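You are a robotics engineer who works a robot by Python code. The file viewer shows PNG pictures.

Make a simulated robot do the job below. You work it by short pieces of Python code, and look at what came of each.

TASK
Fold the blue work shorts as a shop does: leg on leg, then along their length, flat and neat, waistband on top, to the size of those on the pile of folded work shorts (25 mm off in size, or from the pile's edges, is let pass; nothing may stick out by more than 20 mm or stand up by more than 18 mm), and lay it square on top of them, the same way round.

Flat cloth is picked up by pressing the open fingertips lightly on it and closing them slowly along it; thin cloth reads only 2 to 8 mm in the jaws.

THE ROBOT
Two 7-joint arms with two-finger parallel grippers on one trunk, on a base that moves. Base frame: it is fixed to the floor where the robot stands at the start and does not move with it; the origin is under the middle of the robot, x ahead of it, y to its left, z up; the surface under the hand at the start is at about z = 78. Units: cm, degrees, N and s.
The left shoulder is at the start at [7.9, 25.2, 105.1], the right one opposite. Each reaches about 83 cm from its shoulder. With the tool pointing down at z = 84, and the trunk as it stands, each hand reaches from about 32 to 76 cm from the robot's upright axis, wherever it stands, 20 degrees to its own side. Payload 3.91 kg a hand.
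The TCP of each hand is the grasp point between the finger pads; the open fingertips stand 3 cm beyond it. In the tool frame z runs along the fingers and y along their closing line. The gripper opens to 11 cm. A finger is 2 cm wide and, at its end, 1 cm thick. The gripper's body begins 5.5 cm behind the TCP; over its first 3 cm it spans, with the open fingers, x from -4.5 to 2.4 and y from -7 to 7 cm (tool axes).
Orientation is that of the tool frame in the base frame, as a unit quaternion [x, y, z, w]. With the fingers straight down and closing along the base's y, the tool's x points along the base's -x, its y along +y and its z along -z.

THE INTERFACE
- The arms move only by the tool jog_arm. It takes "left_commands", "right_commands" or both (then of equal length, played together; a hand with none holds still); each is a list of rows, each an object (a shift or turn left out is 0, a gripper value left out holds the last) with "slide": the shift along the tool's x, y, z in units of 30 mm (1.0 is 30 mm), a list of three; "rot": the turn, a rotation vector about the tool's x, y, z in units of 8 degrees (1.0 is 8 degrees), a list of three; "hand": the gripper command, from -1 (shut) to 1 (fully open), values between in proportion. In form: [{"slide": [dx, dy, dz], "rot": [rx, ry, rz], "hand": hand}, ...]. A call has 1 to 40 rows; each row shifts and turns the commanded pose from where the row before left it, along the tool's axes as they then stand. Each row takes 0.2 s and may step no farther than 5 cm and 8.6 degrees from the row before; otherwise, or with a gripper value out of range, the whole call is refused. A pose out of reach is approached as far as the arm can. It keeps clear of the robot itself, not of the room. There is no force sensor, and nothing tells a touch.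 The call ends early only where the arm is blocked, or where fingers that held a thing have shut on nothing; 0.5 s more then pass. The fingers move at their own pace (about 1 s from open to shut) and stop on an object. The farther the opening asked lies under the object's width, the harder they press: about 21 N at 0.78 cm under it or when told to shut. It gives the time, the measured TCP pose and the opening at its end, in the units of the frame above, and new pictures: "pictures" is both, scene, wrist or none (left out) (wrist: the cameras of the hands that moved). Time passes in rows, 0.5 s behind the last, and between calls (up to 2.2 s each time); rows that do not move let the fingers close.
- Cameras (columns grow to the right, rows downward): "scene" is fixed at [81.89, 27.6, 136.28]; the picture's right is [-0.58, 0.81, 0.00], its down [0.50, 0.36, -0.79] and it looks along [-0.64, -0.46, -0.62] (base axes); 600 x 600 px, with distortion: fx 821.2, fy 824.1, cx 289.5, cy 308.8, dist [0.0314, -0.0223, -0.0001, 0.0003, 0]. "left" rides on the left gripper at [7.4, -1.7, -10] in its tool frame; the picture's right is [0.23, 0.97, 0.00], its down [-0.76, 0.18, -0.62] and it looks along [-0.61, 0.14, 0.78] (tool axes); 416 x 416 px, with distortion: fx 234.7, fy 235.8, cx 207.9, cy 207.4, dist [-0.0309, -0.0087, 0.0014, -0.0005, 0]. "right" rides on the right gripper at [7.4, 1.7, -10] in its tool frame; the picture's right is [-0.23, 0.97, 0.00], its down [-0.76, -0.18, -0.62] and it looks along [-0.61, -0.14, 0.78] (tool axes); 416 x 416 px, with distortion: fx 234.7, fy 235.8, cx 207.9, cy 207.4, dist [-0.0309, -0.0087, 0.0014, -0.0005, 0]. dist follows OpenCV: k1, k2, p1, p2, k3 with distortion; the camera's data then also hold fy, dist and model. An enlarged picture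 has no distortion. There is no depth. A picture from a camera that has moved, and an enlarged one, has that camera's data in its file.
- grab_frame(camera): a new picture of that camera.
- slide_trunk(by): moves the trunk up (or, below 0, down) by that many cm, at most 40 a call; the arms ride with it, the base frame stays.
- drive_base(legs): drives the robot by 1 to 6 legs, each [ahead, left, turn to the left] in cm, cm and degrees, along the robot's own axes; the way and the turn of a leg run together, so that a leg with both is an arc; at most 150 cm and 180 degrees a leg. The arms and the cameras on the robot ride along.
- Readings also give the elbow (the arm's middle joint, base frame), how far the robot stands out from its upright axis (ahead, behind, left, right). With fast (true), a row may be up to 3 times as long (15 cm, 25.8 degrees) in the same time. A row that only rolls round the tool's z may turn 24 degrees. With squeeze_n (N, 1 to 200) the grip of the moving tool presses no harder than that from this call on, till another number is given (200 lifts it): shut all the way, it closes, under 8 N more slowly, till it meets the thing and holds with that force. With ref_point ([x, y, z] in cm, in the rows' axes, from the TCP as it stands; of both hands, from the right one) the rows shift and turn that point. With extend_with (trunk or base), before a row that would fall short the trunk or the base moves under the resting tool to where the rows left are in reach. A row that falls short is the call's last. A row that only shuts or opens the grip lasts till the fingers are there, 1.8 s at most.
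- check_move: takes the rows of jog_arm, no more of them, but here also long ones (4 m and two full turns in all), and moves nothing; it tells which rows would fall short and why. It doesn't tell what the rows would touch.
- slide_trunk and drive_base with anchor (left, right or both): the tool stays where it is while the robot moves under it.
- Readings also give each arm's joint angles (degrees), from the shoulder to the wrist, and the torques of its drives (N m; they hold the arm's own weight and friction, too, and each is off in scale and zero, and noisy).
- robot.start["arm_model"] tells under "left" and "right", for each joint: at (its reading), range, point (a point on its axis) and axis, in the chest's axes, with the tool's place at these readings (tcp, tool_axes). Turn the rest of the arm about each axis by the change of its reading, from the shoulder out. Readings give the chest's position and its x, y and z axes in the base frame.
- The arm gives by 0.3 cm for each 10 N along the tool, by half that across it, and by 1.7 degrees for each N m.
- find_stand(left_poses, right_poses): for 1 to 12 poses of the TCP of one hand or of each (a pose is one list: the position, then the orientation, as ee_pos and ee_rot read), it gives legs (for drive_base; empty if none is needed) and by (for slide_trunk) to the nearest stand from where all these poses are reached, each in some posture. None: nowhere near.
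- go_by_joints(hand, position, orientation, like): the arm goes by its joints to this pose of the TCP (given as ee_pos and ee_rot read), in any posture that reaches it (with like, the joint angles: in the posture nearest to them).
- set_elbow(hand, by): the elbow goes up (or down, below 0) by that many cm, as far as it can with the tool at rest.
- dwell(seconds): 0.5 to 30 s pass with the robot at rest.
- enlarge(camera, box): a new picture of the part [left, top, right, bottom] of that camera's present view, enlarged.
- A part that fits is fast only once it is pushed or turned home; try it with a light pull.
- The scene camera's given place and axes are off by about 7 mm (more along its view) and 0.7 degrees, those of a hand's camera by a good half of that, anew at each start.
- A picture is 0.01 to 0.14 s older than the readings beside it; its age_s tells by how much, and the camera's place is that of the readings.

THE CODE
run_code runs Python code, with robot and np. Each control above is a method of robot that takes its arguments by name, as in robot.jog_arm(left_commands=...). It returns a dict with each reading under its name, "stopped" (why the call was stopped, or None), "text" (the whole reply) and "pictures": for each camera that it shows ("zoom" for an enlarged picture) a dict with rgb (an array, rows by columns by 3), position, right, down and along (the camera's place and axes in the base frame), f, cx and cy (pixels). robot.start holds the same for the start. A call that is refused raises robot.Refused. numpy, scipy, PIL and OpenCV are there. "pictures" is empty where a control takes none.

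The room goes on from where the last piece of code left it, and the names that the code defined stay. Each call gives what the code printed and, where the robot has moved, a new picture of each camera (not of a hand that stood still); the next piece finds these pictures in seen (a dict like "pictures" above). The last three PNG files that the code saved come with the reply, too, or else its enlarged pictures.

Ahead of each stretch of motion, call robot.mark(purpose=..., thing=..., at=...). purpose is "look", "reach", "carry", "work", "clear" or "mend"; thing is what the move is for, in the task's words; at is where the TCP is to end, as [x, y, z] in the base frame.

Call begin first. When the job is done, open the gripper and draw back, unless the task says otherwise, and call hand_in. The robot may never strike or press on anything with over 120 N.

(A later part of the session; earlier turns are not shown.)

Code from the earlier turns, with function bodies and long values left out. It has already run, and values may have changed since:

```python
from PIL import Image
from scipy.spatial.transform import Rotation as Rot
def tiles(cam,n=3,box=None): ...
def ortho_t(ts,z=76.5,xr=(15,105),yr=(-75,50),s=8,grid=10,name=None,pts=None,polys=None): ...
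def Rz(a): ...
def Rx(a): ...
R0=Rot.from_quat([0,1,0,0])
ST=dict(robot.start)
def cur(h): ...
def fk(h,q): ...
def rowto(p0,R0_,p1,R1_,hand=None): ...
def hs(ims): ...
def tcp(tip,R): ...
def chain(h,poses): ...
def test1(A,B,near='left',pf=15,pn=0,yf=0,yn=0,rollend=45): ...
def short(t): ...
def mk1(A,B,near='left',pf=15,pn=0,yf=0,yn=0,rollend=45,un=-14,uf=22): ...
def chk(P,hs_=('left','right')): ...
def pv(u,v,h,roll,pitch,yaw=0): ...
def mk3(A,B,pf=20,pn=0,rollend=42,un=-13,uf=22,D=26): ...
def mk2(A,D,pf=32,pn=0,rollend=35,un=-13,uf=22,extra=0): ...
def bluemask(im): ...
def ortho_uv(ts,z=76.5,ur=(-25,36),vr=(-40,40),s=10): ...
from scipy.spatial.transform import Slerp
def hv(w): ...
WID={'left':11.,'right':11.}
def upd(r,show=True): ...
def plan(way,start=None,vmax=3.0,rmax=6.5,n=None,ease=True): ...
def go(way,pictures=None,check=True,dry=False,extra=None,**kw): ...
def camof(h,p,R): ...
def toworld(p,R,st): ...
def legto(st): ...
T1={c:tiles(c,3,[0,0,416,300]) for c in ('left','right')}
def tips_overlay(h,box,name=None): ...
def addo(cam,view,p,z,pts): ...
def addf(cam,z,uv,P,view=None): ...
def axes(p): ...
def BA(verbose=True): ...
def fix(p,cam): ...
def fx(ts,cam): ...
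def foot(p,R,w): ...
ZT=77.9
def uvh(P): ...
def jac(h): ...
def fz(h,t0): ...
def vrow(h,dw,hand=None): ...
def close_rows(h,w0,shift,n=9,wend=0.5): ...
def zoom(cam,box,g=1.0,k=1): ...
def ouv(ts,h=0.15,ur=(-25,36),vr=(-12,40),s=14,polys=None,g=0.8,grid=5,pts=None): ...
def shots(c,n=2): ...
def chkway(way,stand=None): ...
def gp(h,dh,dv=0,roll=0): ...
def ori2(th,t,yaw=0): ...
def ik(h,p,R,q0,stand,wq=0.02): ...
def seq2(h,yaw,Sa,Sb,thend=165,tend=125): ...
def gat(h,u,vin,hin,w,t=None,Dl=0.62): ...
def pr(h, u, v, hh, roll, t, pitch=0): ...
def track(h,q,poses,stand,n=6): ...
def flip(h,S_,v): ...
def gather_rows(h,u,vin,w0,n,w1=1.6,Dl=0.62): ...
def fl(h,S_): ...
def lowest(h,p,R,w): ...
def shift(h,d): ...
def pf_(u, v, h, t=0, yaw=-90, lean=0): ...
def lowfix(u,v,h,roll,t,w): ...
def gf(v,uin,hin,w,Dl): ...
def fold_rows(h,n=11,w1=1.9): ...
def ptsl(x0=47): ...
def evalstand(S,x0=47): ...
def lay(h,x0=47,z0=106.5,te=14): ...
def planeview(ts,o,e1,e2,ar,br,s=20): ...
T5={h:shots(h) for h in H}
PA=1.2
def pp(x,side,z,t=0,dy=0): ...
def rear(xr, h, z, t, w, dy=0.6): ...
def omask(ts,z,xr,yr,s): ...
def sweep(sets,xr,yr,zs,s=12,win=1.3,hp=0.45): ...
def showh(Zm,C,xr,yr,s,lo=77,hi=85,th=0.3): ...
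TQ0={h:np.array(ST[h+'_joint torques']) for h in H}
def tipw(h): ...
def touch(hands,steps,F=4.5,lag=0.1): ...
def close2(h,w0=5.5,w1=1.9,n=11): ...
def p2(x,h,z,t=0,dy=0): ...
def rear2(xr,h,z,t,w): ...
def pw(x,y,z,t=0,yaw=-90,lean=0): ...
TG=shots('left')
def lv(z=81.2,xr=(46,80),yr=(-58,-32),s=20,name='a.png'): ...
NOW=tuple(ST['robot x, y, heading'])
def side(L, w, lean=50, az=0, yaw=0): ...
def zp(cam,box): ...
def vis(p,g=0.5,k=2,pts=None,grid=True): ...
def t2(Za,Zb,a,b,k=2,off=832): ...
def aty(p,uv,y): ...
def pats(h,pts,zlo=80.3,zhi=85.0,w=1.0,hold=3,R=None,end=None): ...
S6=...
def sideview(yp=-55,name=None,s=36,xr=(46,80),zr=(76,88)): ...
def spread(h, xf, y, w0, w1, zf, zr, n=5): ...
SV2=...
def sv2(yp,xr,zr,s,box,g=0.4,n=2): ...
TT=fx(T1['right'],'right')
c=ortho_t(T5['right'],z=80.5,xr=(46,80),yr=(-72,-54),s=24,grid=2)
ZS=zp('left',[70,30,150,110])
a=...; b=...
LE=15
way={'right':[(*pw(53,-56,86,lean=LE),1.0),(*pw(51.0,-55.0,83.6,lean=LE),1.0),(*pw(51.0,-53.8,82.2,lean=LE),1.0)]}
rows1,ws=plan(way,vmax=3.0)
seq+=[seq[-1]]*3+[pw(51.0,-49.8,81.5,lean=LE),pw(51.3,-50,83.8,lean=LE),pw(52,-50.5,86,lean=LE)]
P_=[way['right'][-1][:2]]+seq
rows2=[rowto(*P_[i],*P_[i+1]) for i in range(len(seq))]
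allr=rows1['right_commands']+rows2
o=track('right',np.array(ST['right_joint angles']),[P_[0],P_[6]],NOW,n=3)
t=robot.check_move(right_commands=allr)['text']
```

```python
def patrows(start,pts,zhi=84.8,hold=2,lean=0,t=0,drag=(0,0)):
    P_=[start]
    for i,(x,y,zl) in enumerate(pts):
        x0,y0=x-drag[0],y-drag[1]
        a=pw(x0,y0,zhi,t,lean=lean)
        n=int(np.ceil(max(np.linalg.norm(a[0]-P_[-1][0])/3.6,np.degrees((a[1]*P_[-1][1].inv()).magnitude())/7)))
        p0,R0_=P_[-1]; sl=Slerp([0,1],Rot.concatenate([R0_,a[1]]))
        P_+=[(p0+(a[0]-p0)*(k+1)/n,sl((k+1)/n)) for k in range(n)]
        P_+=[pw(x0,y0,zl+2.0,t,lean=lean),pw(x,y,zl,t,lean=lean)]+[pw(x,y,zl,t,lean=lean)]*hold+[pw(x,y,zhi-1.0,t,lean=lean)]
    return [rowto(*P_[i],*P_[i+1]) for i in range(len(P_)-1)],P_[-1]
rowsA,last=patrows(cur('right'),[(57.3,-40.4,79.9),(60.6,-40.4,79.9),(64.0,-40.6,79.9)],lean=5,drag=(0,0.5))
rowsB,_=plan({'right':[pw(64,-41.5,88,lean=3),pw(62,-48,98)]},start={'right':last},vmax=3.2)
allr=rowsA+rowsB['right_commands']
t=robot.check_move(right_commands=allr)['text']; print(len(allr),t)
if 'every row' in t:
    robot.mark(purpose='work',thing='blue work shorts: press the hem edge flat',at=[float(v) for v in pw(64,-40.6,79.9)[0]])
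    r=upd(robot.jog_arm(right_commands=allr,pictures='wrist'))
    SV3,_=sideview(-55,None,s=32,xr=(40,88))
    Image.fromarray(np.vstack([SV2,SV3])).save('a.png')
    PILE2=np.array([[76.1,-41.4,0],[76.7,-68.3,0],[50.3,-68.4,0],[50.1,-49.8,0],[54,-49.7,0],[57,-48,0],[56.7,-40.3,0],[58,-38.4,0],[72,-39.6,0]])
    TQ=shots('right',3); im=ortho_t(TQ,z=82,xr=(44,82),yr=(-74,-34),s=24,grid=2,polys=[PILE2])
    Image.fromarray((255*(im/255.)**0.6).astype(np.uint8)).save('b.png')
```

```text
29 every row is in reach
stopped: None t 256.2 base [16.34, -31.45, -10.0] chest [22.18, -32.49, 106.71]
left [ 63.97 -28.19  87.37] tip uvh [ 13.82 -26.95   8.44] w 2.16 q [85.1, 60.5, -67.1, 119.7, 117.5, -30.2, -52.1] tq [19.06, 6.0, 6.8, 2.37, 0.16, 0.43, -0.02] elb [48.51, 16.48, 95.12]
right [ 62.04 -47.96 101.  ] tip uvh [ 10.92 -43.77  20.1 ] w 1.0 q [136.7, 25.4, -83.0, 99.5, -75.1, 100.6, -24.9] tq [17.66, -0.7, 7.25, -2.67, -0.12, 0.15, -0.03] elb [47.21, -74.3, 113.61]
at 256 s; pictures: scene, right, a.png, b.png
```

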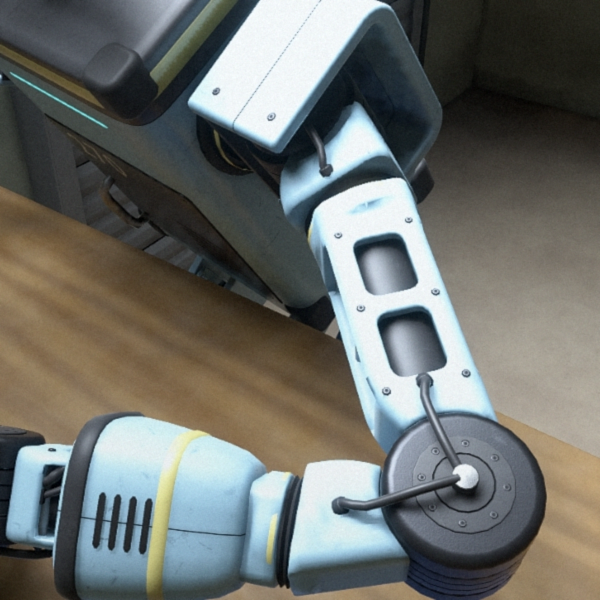

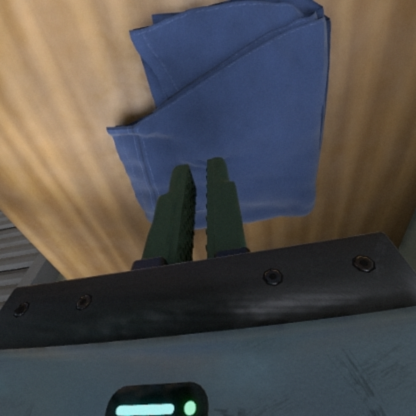

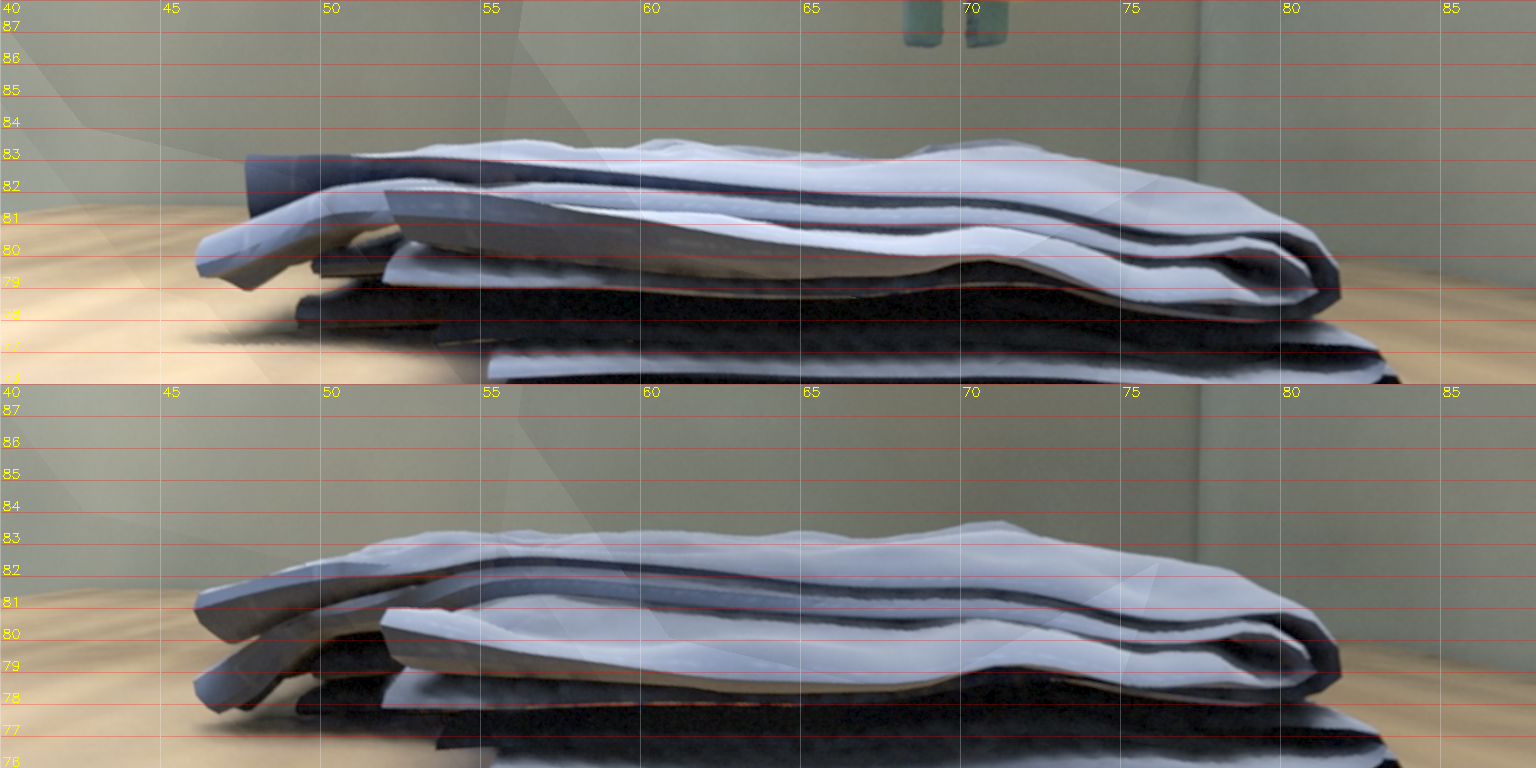

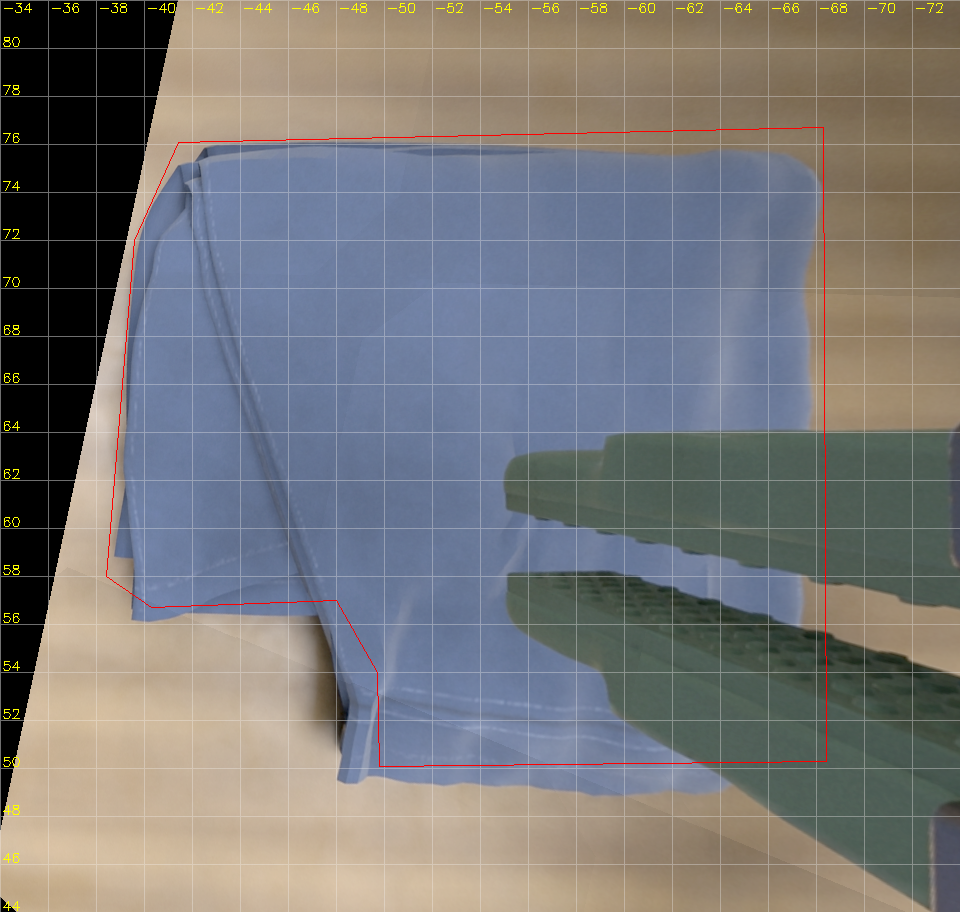

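```python
rows0,_=plan({'right':[pw(68,-50,88.5),pw(70.4,-51.3,84.9)]},vmax=3.2)
rowsA,last=patrows(pw(70.4,-51.3,84.9),[(70.4,-51.3,80.6),(71.9,-56.3,80.6),(73.2,-62.3,80.5)],hold=3)
rowsB,_=plan({'right':[pw(72,-61.5,88)]},start={'right':last},vmax=2.5,ease=False)
allr=rows0['right_commands']+rowsA+rowsB['right_commands']
t=robot.check_move(right_commands=allr)['text']; print(len(allr),t)
if 'every row' in t:
    robot.mark(purpose='work',thing='blue work shorts: pat the last bump flat',at=[float(v) for v in pw(73.2,-62.3,80.5)[0]])
    r=upd(robot.jog_arm(right_commands=allr,pictures='wrist'))
    SV4,_=sideview(-55,None,s=32,xr=(40,88))
    Image.fromarray(np.vstack([SV3,SV4])).save('a.png')
```

```text
32 every row is in reach
stopped: None t 262.9 base [16.34, -31.45, -10.0] chest [22.2, -32.48, 106.5]
left [ 63.96 -28.18  87.38] tip uvh [ 13.82 -26.94   8.45] w 2.16 q [85.5, 60.6, -67.0, 119.9, 117.4, -30.2, -51.7] tq [18.36, 5.54, 7.08, 2.11, 0.22, 0.41, 0.04] elb [48.49, 16.49, 95.0]
right [ 71.94 -61.55  91.06] tip uvh [ 20.06 -57.88  10.16] w 1.0 q [127.8, 32.5, -90.1, 80.1, -86.2, 93.4, -53.5] tq [20.67, -0.95, 7.49, -1.58, 0.04, 0.16, 0.0] elb [45.91, -77.9, 108.1]
at 263 s; pictures: scene, right, a.png
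```

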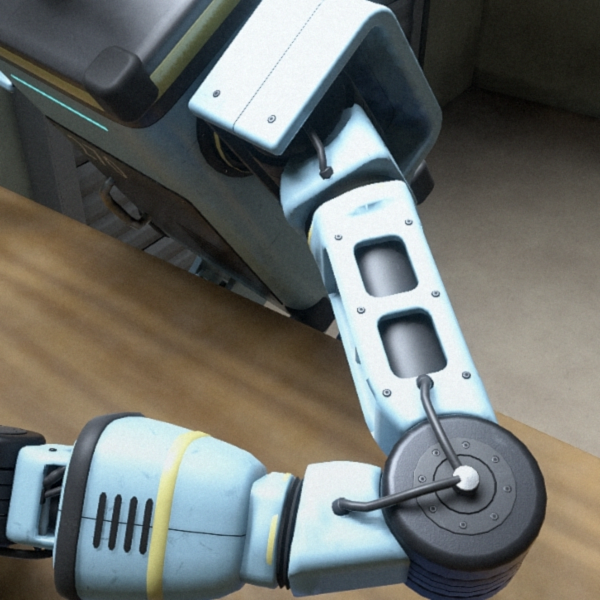

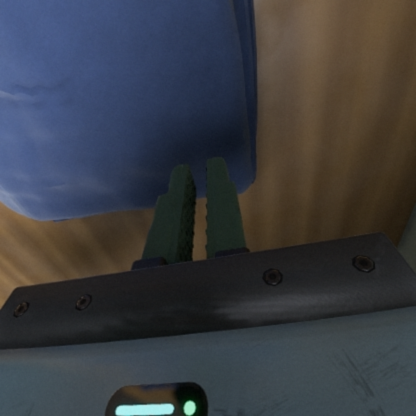

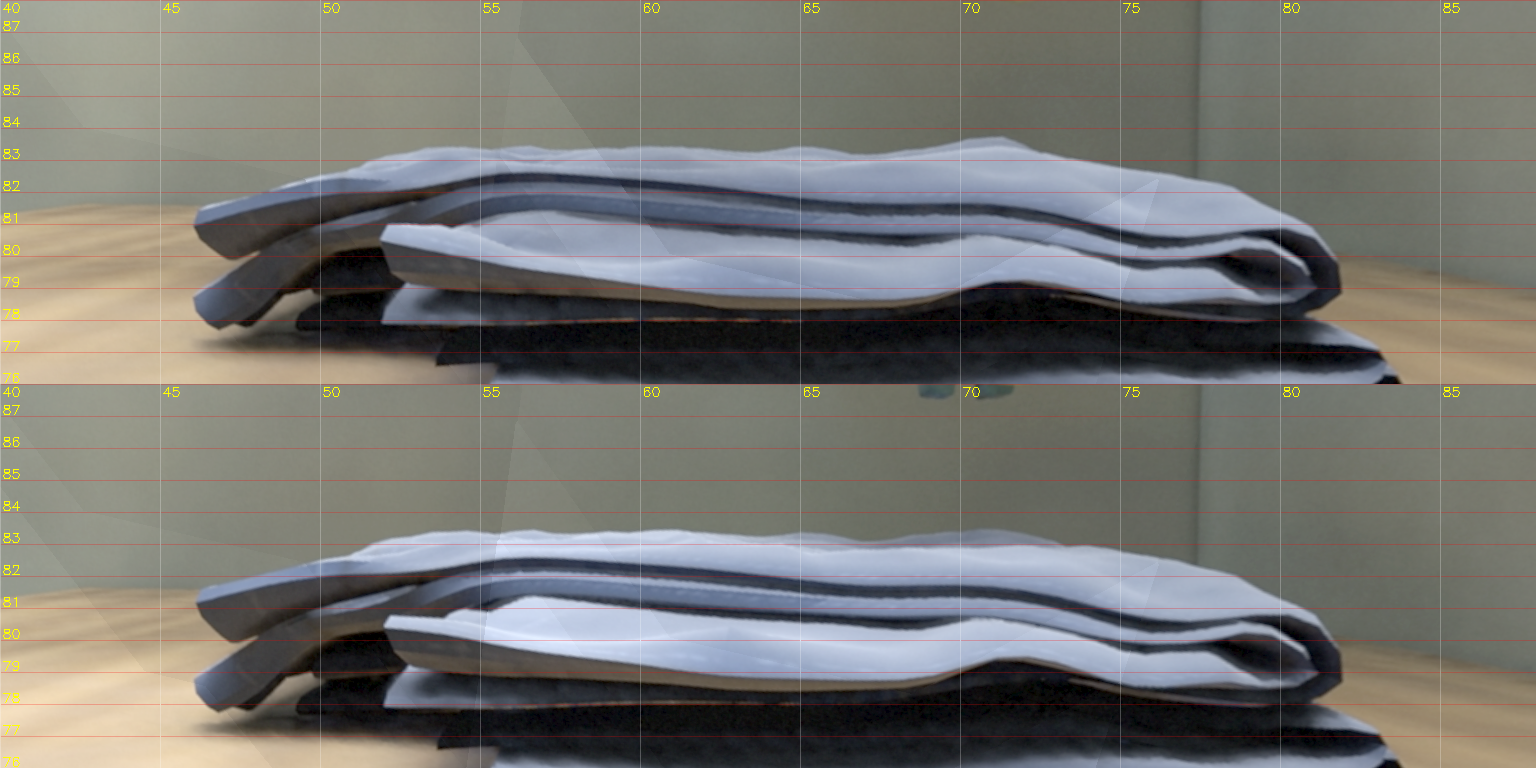

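```python
def pl_(x,y,z,lean,az): 
    R=Rz(PA+az)*Rx(-lean)*Rz(-90)*R0; return tcp([x,y,z],R),R
for x,y,az in((47,-31,-15),(46,-30,-20),(48,-33,-15)):
    P=pl_(x,y,86.4,70,az)
    o=track('left',np.array(ST['left_joint angles']),[P],NOW,n=6)
    print(x,y,az,[(round(a[1],2),a[0].round().tolist(),a[2][3].round(0).tolist()) for a in o],(P[0]+P[1].apply([7.4,-1.7,-10])).round(1),chk({'left':[P]},('left',)),lowest('left',*P,11)[0]+ZT)
```

```text
47 -31 -15 [(np.float64(0.0), [81.0, 68.0, -72.0, 143.0, 110.0, -28.0, -49.0], [45.0, 19.0, 96.0])] [ 48.9 -16.3  83.9] OK 80.73
46 -30 -20 [(np.float64(0.0), [79.0, 68.0, -69.0, 142.0, 118.0, -34.0, -58.0], [45.0, 19.0, 96.0])] [ 49.1 -15.5  83.9] OK 80.73
48 -33 -15 [(np.float64(0.0), [84.0, 63.0, -74.0, 141.0, 105.0, -28.0, -44.0], [48.0, 17.0, 95.0])] [ 49.9 -18.3  83.9] OK 80.73
at 263 s; pictures: scene
```

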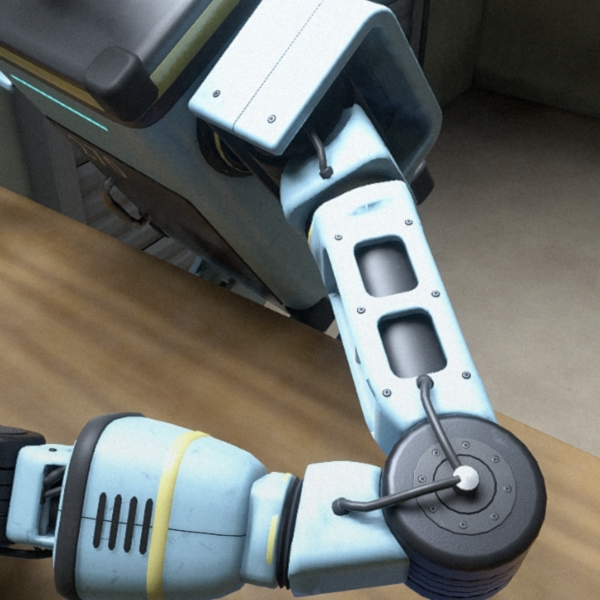

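```python
WID['left']=2.2
pL=cur('left')
way={'right':[(*pw(63,-54,97),11)],'left':[(pL[0]+[0,1.0,1.0],pL[1],11)]}
robot.mark(purpose='clear',thing='blue work shorts',at=[float(v) for v in way['right'][-1][0]])
r=go(way,vmax=2.6,pictures='wrist')
TU=shots('right',3); im=ortho_t(TU,z=82,xr=(44,82),yr=(-74,-34),s=24,grid=2,polys=[PILE2])
Image.fromarray((255*(im/255.)**0.6).astype(np.uint8)).save('b.png')
```

```text
stopped: None t 265.0 base [16.34, -31.45, -10.0] chest [22.18, -32.47, 106.73]
left [ 63.95 -27.19  88.39] tip uvh [ 13.86 -25.95   9.46] w 10.96 q [85.0, 62.3, -65.4, 120.5, 119.4, -31.4, -52.8] tq [17.01, 6.92, 7.1, 1.53, 0.21, 0.46, -0.06] elb [47.9, 17.2, 95.71]
right [ 63.03 -53.97  99.91] tip uvh [ 11.58 -49.83  19.01] w 10.96 q [136.0, 33.3, -84.8, 100.2, -76.6, 100.3, -32.4] tq [18.36, -1.19, 7.55, -2.79, 0.08, 0.2, -0.04] elb [44.81, -78.11, 112.81]
 err right [ 0.03  0.03 -0.09] [-0.08 -0.08 -0.23]
 err left [-0.01 -0.01  0.01] [ 0.   -0.09 -0.13]
at 265 s; pictures: scene, right, left, b.png
```

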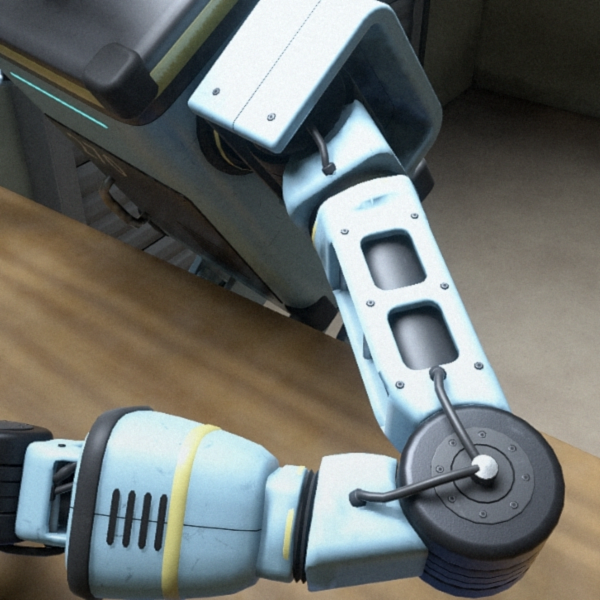

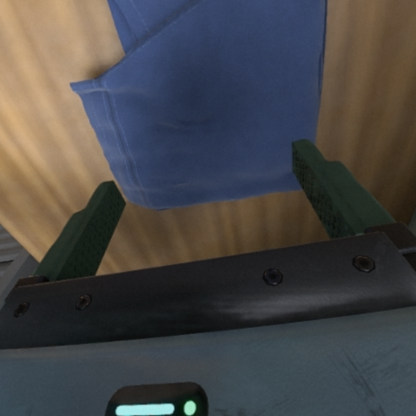

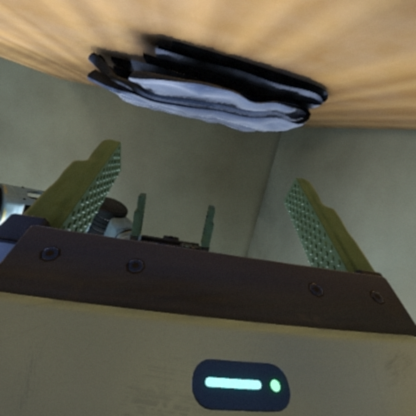

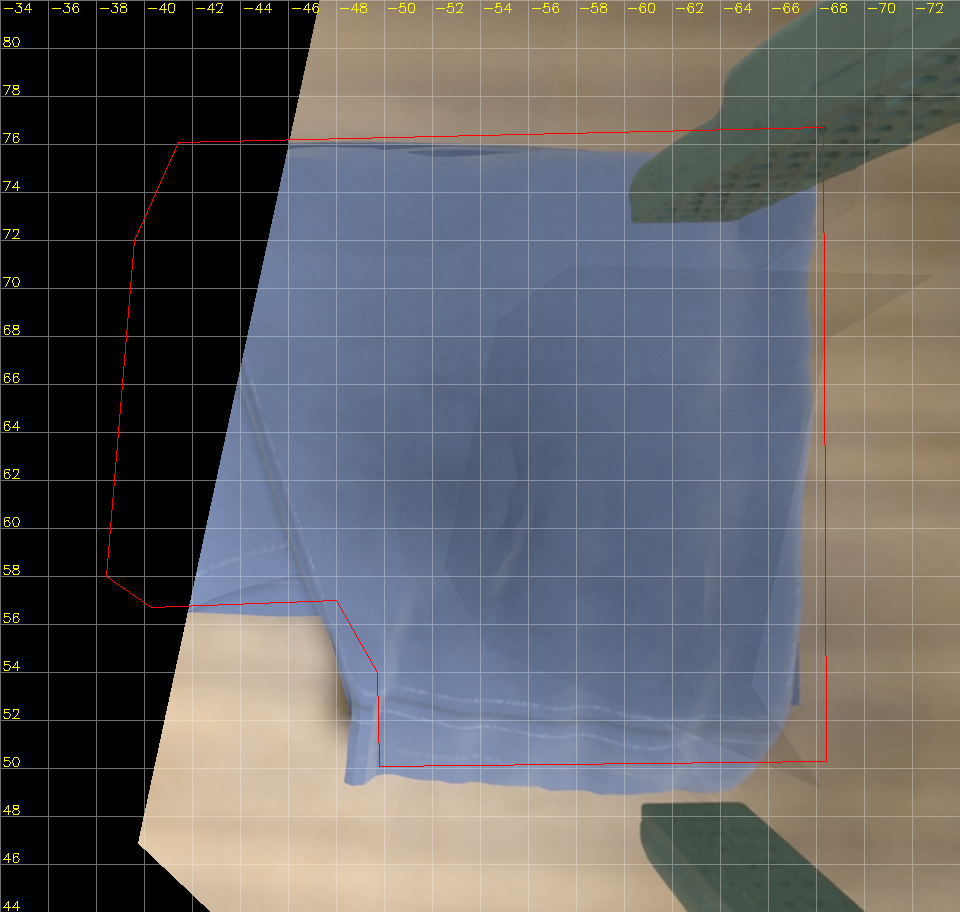

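```python
ZU=zp('right',[110,160,190,240])
robot.mark(purpose='clear',thing='blue work shorts',at=[float(v) for v in cur('right')[0]+26*np.array([-np.cos(np.radians(10)),np.sin(np.radians(10)),0])])
r=upd(robot.drive_base(legs=[[-26,0,0]]))
TV=shots('right',3); TW=fx(tiles('left',3,[150,20,416,200]),'left')
im=ortho_t(TV,z=81,xr=(44,82),yr=(-74,-40),s=24,grid=2,polys=[PILE2])
Image.fromarray(hs([(255*(im/255.)**0.5).astype(np.uint8),vis(ZU,0.5)])).save('b.png')
Image.fromarray(zoom('left',[200,40,400,240],0.45,2.5)).save('a.png')
```

```text
stopped: None t 267.2 base [-9.16, -27.02, -9.9] chest [-3.16, -27.99, 106.74]
left [ 38.58 -22.59  88.42] tip uvh [-11.22 -19.96   9.49] w 10.96 q [85.0, 62.3, -65.4, 120.5, 119.4, -31.4, -52.8] tq [17.31, 6.06, 6.88, 2.43, 0.16, 0.46, -0.15] elb [22.39, 21.71, 95.71]
right [ 37.74 -49.37  99.95] tip uvh [-13.42 -43.84  19.05] w 10.96 q [136.0, 33.3, -84.8, 100.2, -76.6, 100.3, -32.4] tq [18.51, -1.02, 7.46, -1.83, -0.05, 0.08, 0.02] elb [19.71, -73.6, 112.8]
at 267 s; pictures: scene, right, left, b.png, a.png
```

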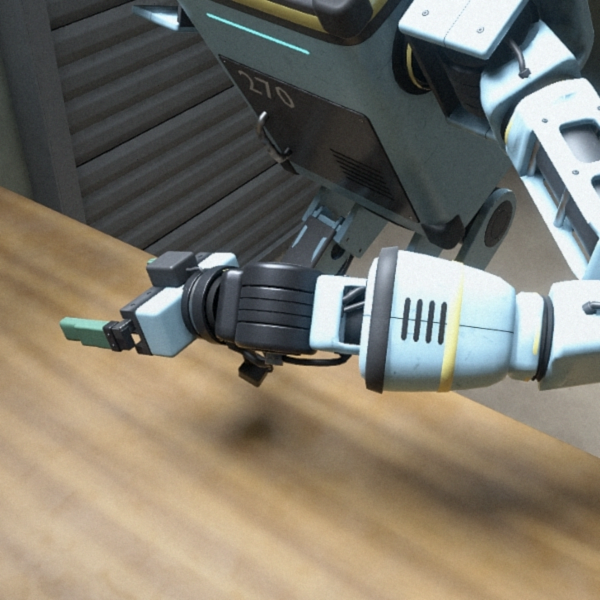

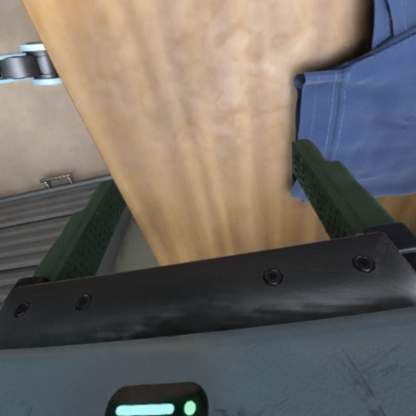

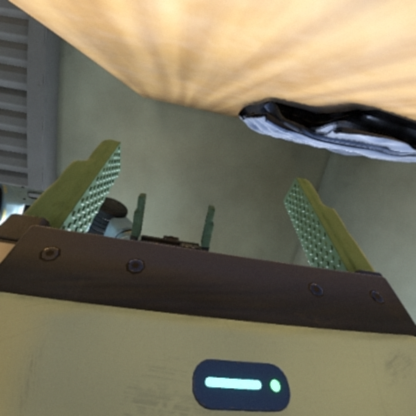

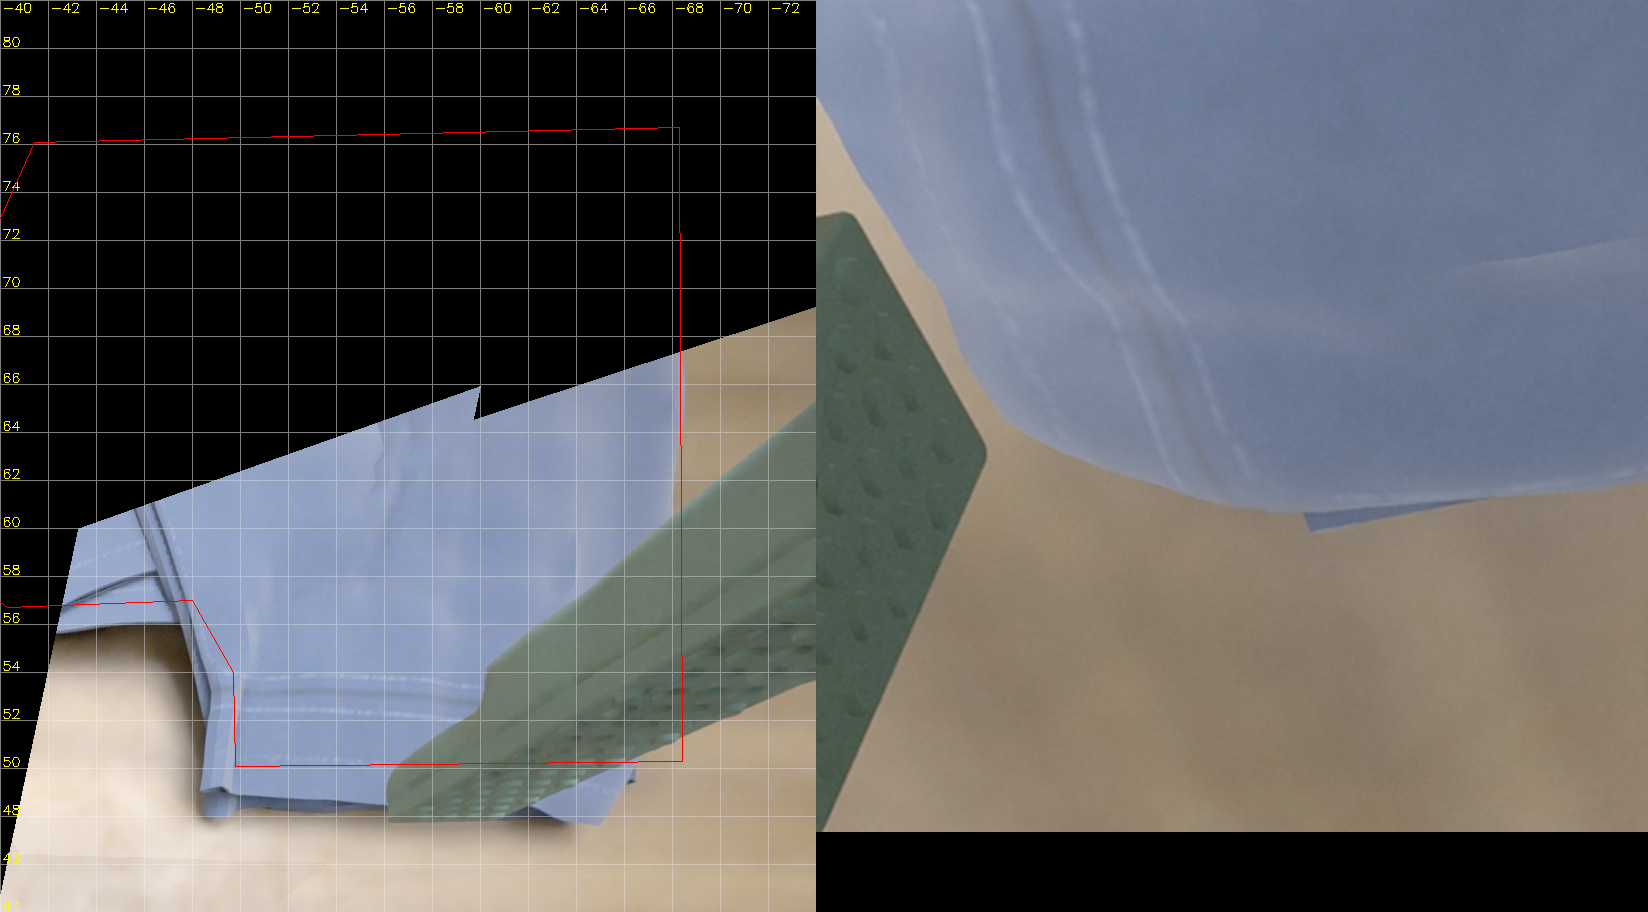

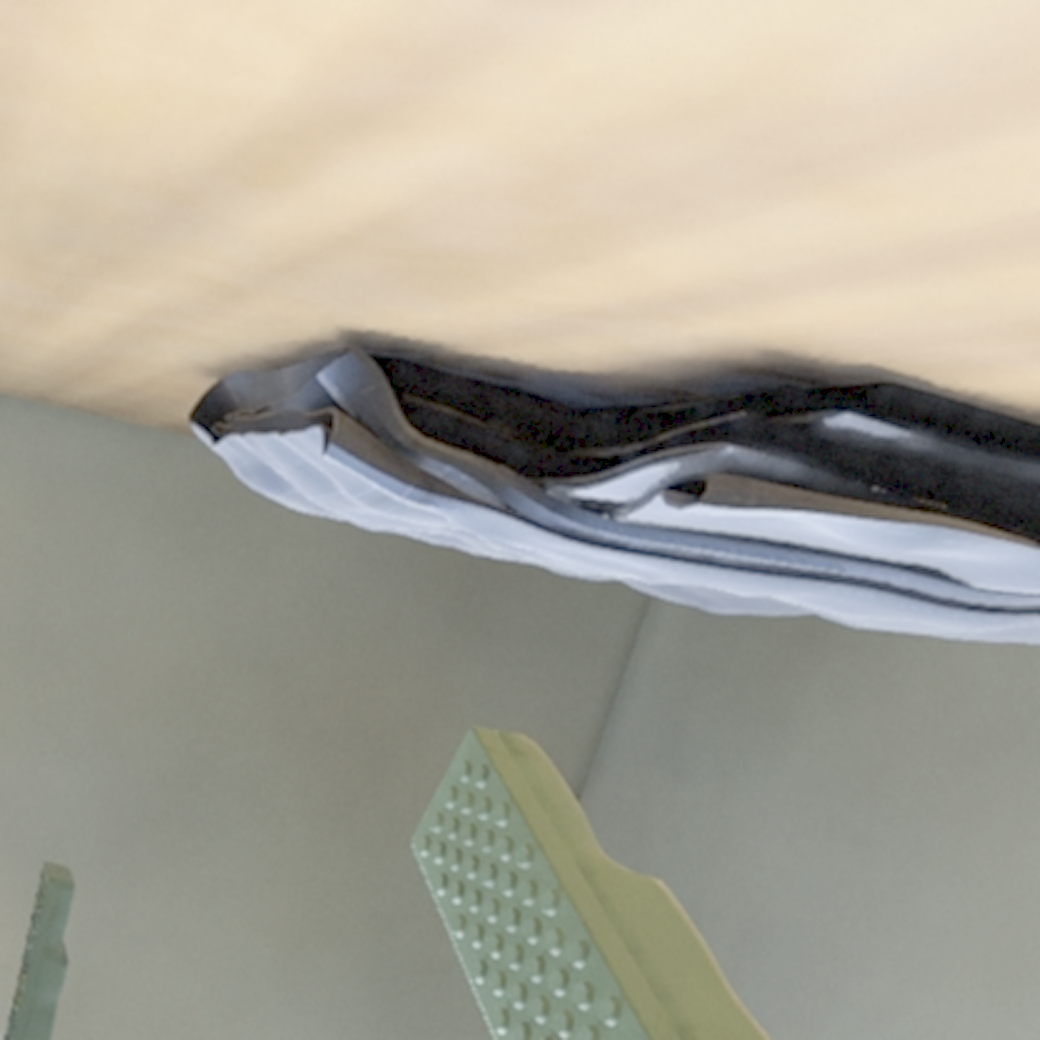

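```python
robot.mark(purpose='mend',thing='blue work shorts: waistband overhangs the pile',at=[float(v) for v in pw(72.6,-66.8,80.5)[0]])
r=upd(robot.drive_base(legs=[[25.5,0,0]]))
NOW=tuple(ST['robot x, y, heading'])
PV=pw(67,-62,90)
r=go({'right':[(*PV,1.0)]},vmax=2.6,pictures='wrist')
TX=shots('right',3); im=ortho_t(TX,z=81,xr=(44,82),yr=(-74,-48),s=24,grid=2,polys=[PILE2])
Image.fromarray((255*(im/255.)**0.55).astype(np.uint8)).save('b.png')
SV5,_=sideview(-55,'a.png',s=32,xr=(40,88))
```

```text
stopped: None t 269.3 base [15.6, -31.06, -9.8] chest [21.62, -32.35, 106.72]
left [ 63.32 -26.94  88.37] tip uvh [ 13.25 -25.67   9.45] w 10.96 q [84.9, 62.3, -65.4, 120.5, 119.4, -31.4, -52.8] tq [17.53, 6.5, 7.39, 1.66, 0.28, 0.42, -0.09] elb [47.11, 17.42, 95.71]
right [ 62.5  -53.69  99.89] tip uvh [ 11.07 -49.52  18.99] w 10.96 q [136.0, 33.2, -84.8, 100.2, -76.6, 100.3, -32.4] tq [18.6, -0.07, 7.26, -2.42, -0.05, 0.08, -0.01] elb [44.31, -77.89, 112.81]
stopped: None t 271.2 base [15.64, -31.07, -9.8] chest [21.62, -32.35, 106.72]
left [ 63.33 -26.93  88.4 ] tip uvh [ 13.27 -25.66   9.47] w 10.96 q [85.0, 62.3, -65.4, 120.5, 119.4, -31.4, -52.8] tq [16.96, 5.83, 6.8, 2.2, 0.22, 0.52, -0.15] elb [47.2, 17.39, 95.69]
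right [ 67.04 -61.97  92.96] tip uvh [ 15.13 -58.03  12.06] w 0.96 q [128.6, 39.3, -87.9, 91.9, -84.9, 95.9, -48.2] tq [19.31, -0.41, 7.41, -1.24, -0.1, 0.1, 0.01] elb [42.8, -80.69, 108.59]
 err right [ 0.04  0.03 -0.04] [ 0.08  0.24 -0.07]
at 271 s; pictures: scene, right, left, b.png, a.png
```

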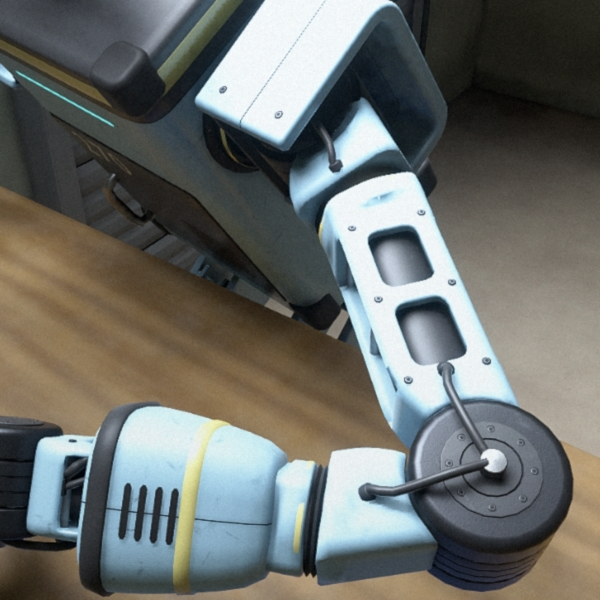

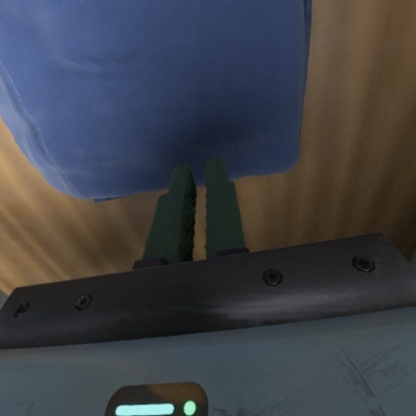

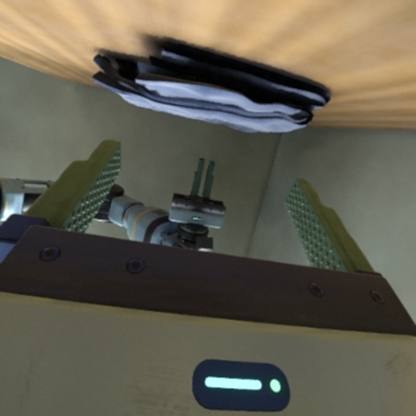

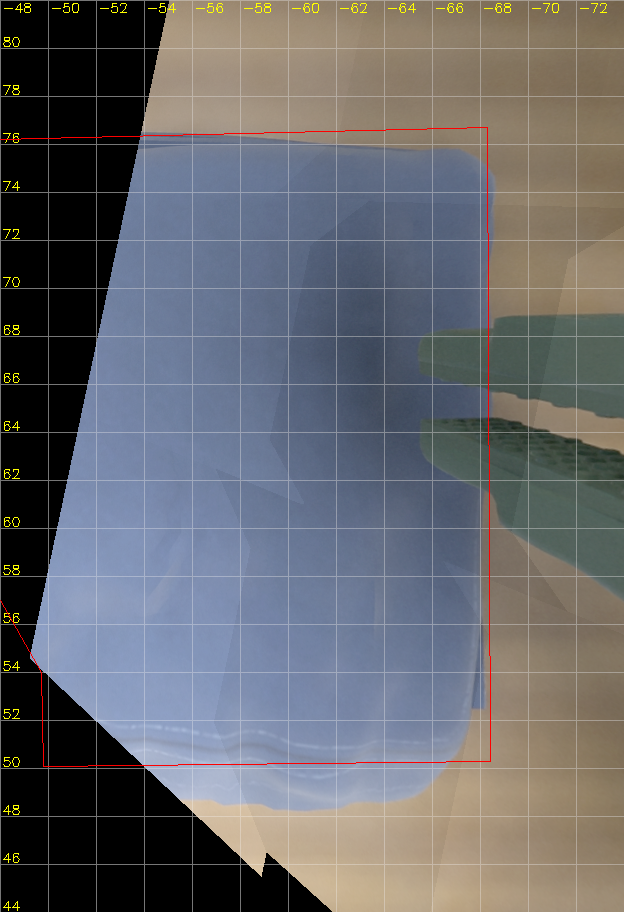

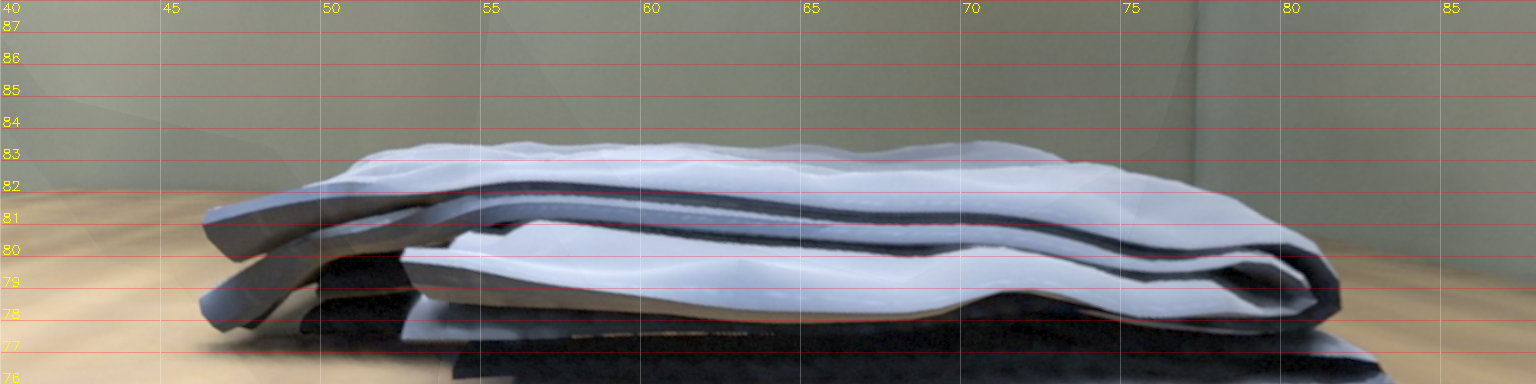

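```python
rows0,_=plan({'right':[pw(72.3,-66.6,85.0),pw(72.5,-66.9,82.3)]},vmax=2.6)
seq=[pw(72.5,-66.9,82.3),pw(72.5,-66.9,81.2),pw(72.5,-66.9,80.5)]+[pw(72.5+d,-66.9,80.5) for d in(0.3,0.7,1.1,1.5,1.9,1.9)]+[pw(74.4,-66.9,82),pw(74.2,-66.7,84.5)]
rows1=[rowto(*seq[i],*seq[i+1]) for i in range(len(seq)-1)]
rows2,_=plan({'right':[pw(72.5,-65.5,87.5),PV]},start={'right':seq[-1]},vmax=2.8)
allr=rows0['right_commands']+rows1+rows2['right_commands']
t=robot.check_move(right_commands=allr)['text']; print(len(allr),t)
if 'every row' in t:
    r=upd(robot.jog_arm(right_commands=allr,pictures='wrist'))
    TY=shots('right',3); ims=[ortho_t(T_,z=81,xr=(44,82),yr=(-74,-48),s=24,grid=2,polys=[PILE2]) for T_ in(TX,TY)]
    Image.fromarray((255*(hs(ims)/255.)**0.55).astype(np.uint8)).save('b.png')
    SV6,_=sideview(-55,None,s=32,xr=(40,88)); Image.fromarray(np.vstack([SV5,SV6])).save('a.png')
```

```text
23 every row is in reach
stopped: None t 276.3 base [15.64, -31.07, -9.8] chest [21.53, -32.34, 107.11]
left [ 63.32 -26.95  88.37] tip uvh [ 13.25 -25.68   9.45] w 10.96 q [84.3, 62.0, -65.5, 120.1, 119.6, -31.3, -53.6] tq [18.45, 7.13, 7.22, 2.54, 0.18, 0.4, 0.08] elb [47.11, 17.29, 95.89]
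right [ 66.95 -62.06  93.05] tip uvh [ 15.07 -58.12  12.15] w 0.96 q [128.1, 39.8, -88.1, 92.8, -85.6, 95.0, -47.9] tq [19.0, -0.96, 7.66, -1.13, 0.09, 0.15, 0.0] elb [42.51, -80.89, 108.9]
at 276 s; pictures: scene, b.png, a.png
```

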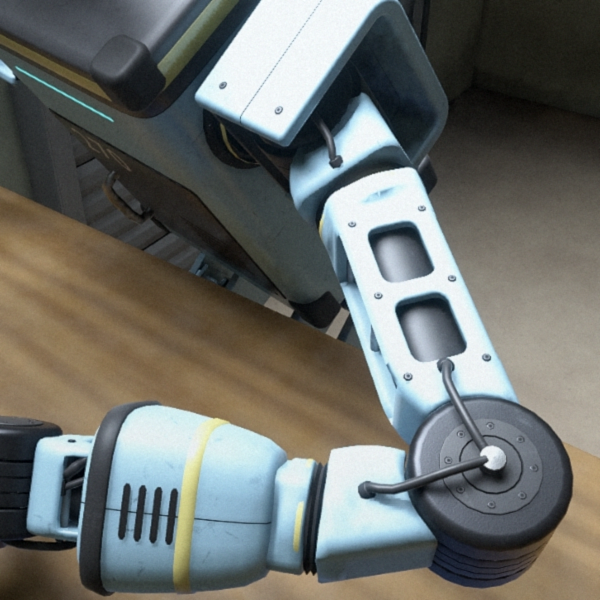

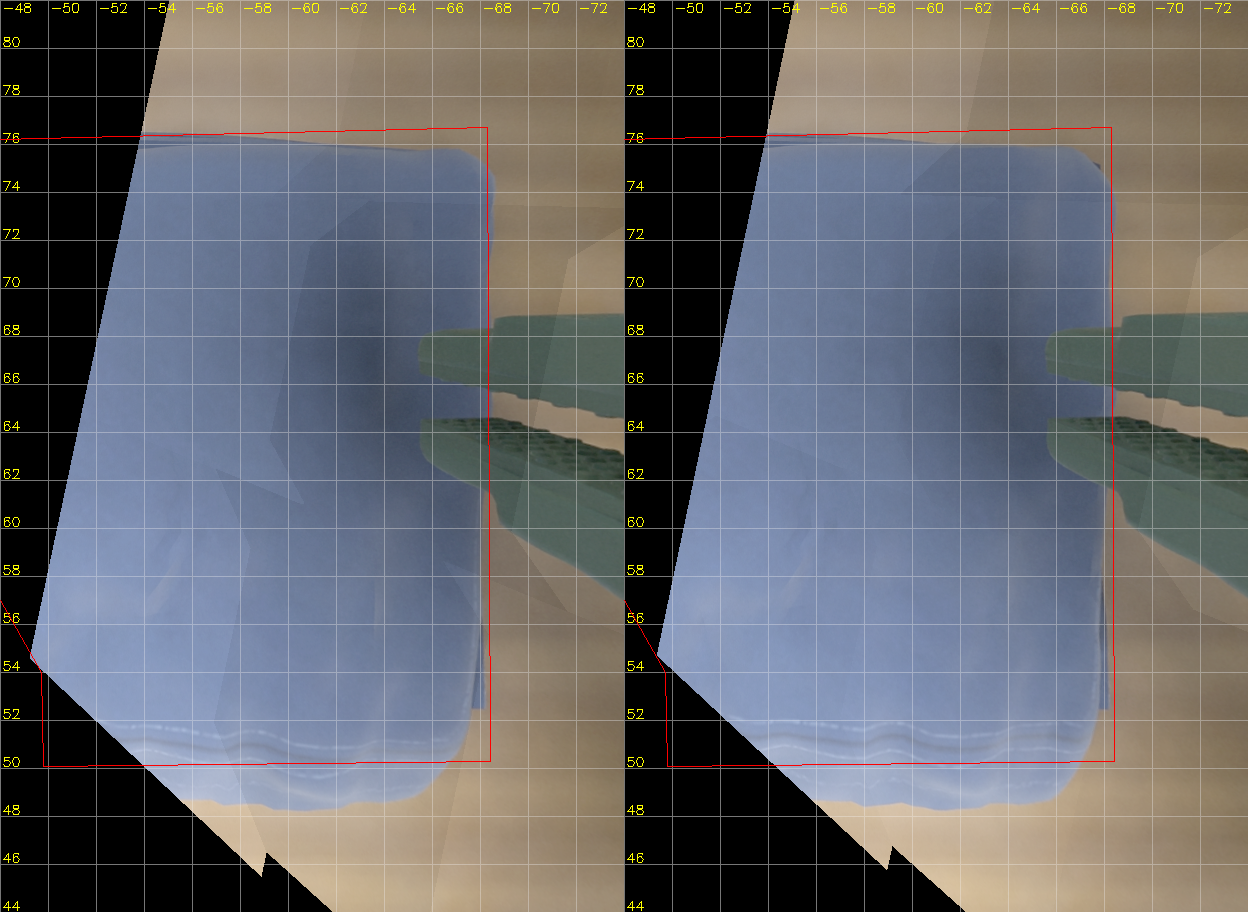

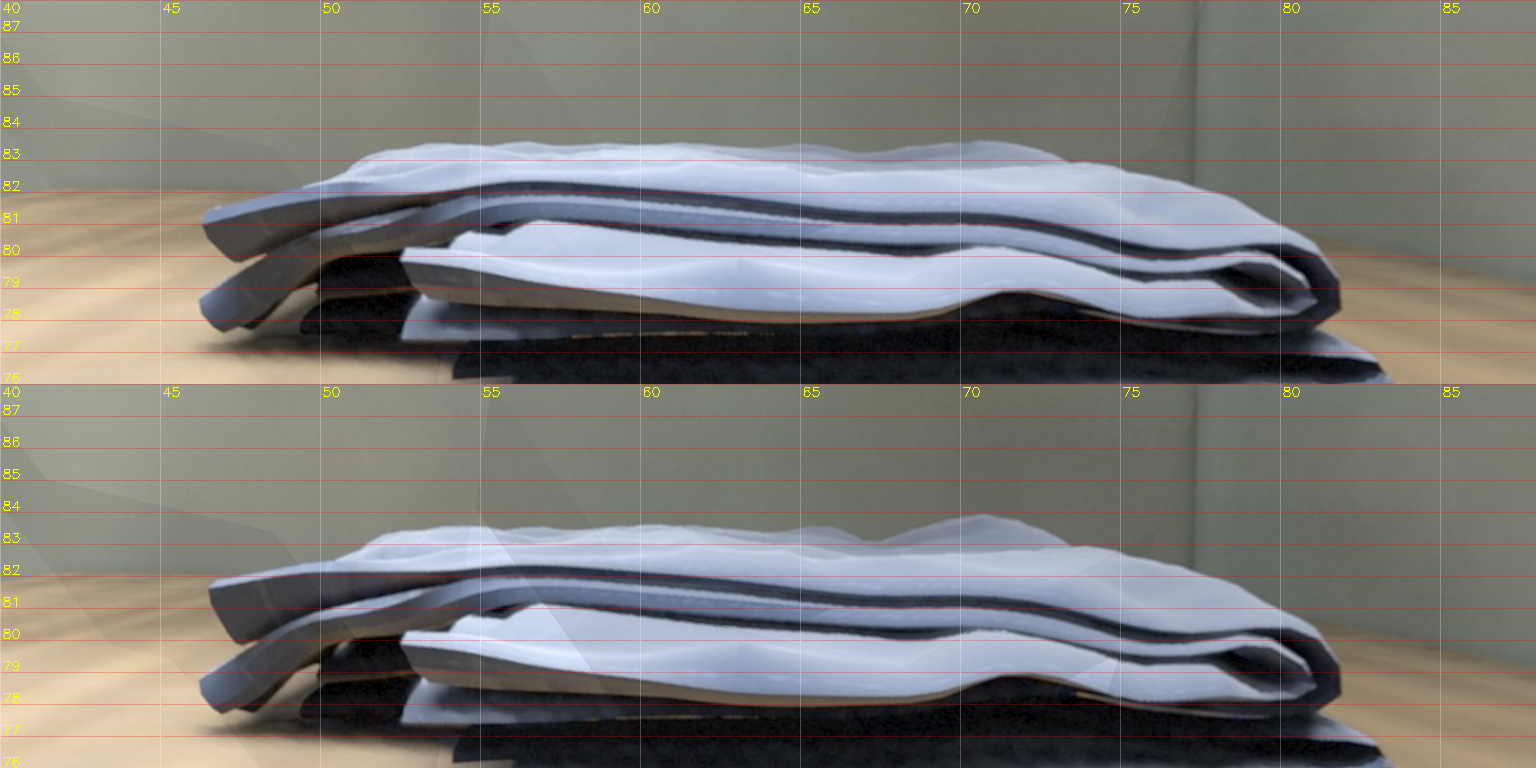

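```python
def gp(xr,y,zr,w,dz=0.3):
    t=np.arcsin(dz/(w+0.7)); return (*pw(xr+w/2*np.cos(t),y,zr-w/2*np.sin(t),np.degrees(t)),w)
WID['right']=1.0
YG=-63.8
way={'right':[gp(72.3,YG+0.3,86,3.5),gp(72.9,YG,83.8,3.5),gp(72.9,YG,81.5,3.5)]}
robot.mark(purpose='mend',thing='blue work shorts: pinch the fold to draw them forward',at=[float(v) for v in gp(72.9,YG,80.8,3.5)[0]])
r=go(way,vmax=2.2)
TQ0['right']=np.array(ST['right_joint torques'])
touch(['right'],[0.35,0.25,0.2],F=4.5,lag=0.15)
Image.fromarray(zoom('right',[130,70,310,250],0.5,2)).save('a.png')
TZ=shots('right'); im=ortho_t(TZ,z=80.6,xr=(66,82),yr=(-72,-55),s=40,grid=2,polys=[PILE2])
Image.fromarray((255*(im/255.)**0.5).astype(np.uint8)).save('b.png')
```

```text
stopped: None t 278.3 base [15.64, -31.07, -9.8] chest [21.66, -32.34, 106.3]
left [ 63.33 -26.92  88.4 ] tip uvh [ 13.27 -25.65   9.47] w 10.96 q [85.9, 62.5, -65.5, 120.9, 119.4, -31.5, -52.1] tq [16.69, 6.53, 7.53, 1.6, 0.17, 0.42, -0.1] elb [47.31, 17.52, 95.49]
right [ 74.9  -63.74  84.35] tip uvh [ 22.67 -60.22   3.46] w 3.48 q [121.3, 26.6, -90.8, 63.1, -88.7, 91.8, -64.6] tq [21.66, -0.14, 6.21, -0.69, -0.05, 0.17, 0.05] elb [47.5, -74.81, 104.42]
 err right [ 0.04  0.06 -0.02] [0.04 0.12 0.01]
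right down 0.35 tip [ 74.66 -63.72  81.14] lag 0.13 F 0.9 None
right down 0.6 tip [ 74.61 -63.72  80.9 ] lag 0.14 F 1.5 None
right down 0.8 tip [ 74.64 -63.73  80.73] lag 0.17 F 2.0 None
at 280 s; pictures: scene, right, a.png, b.png
```

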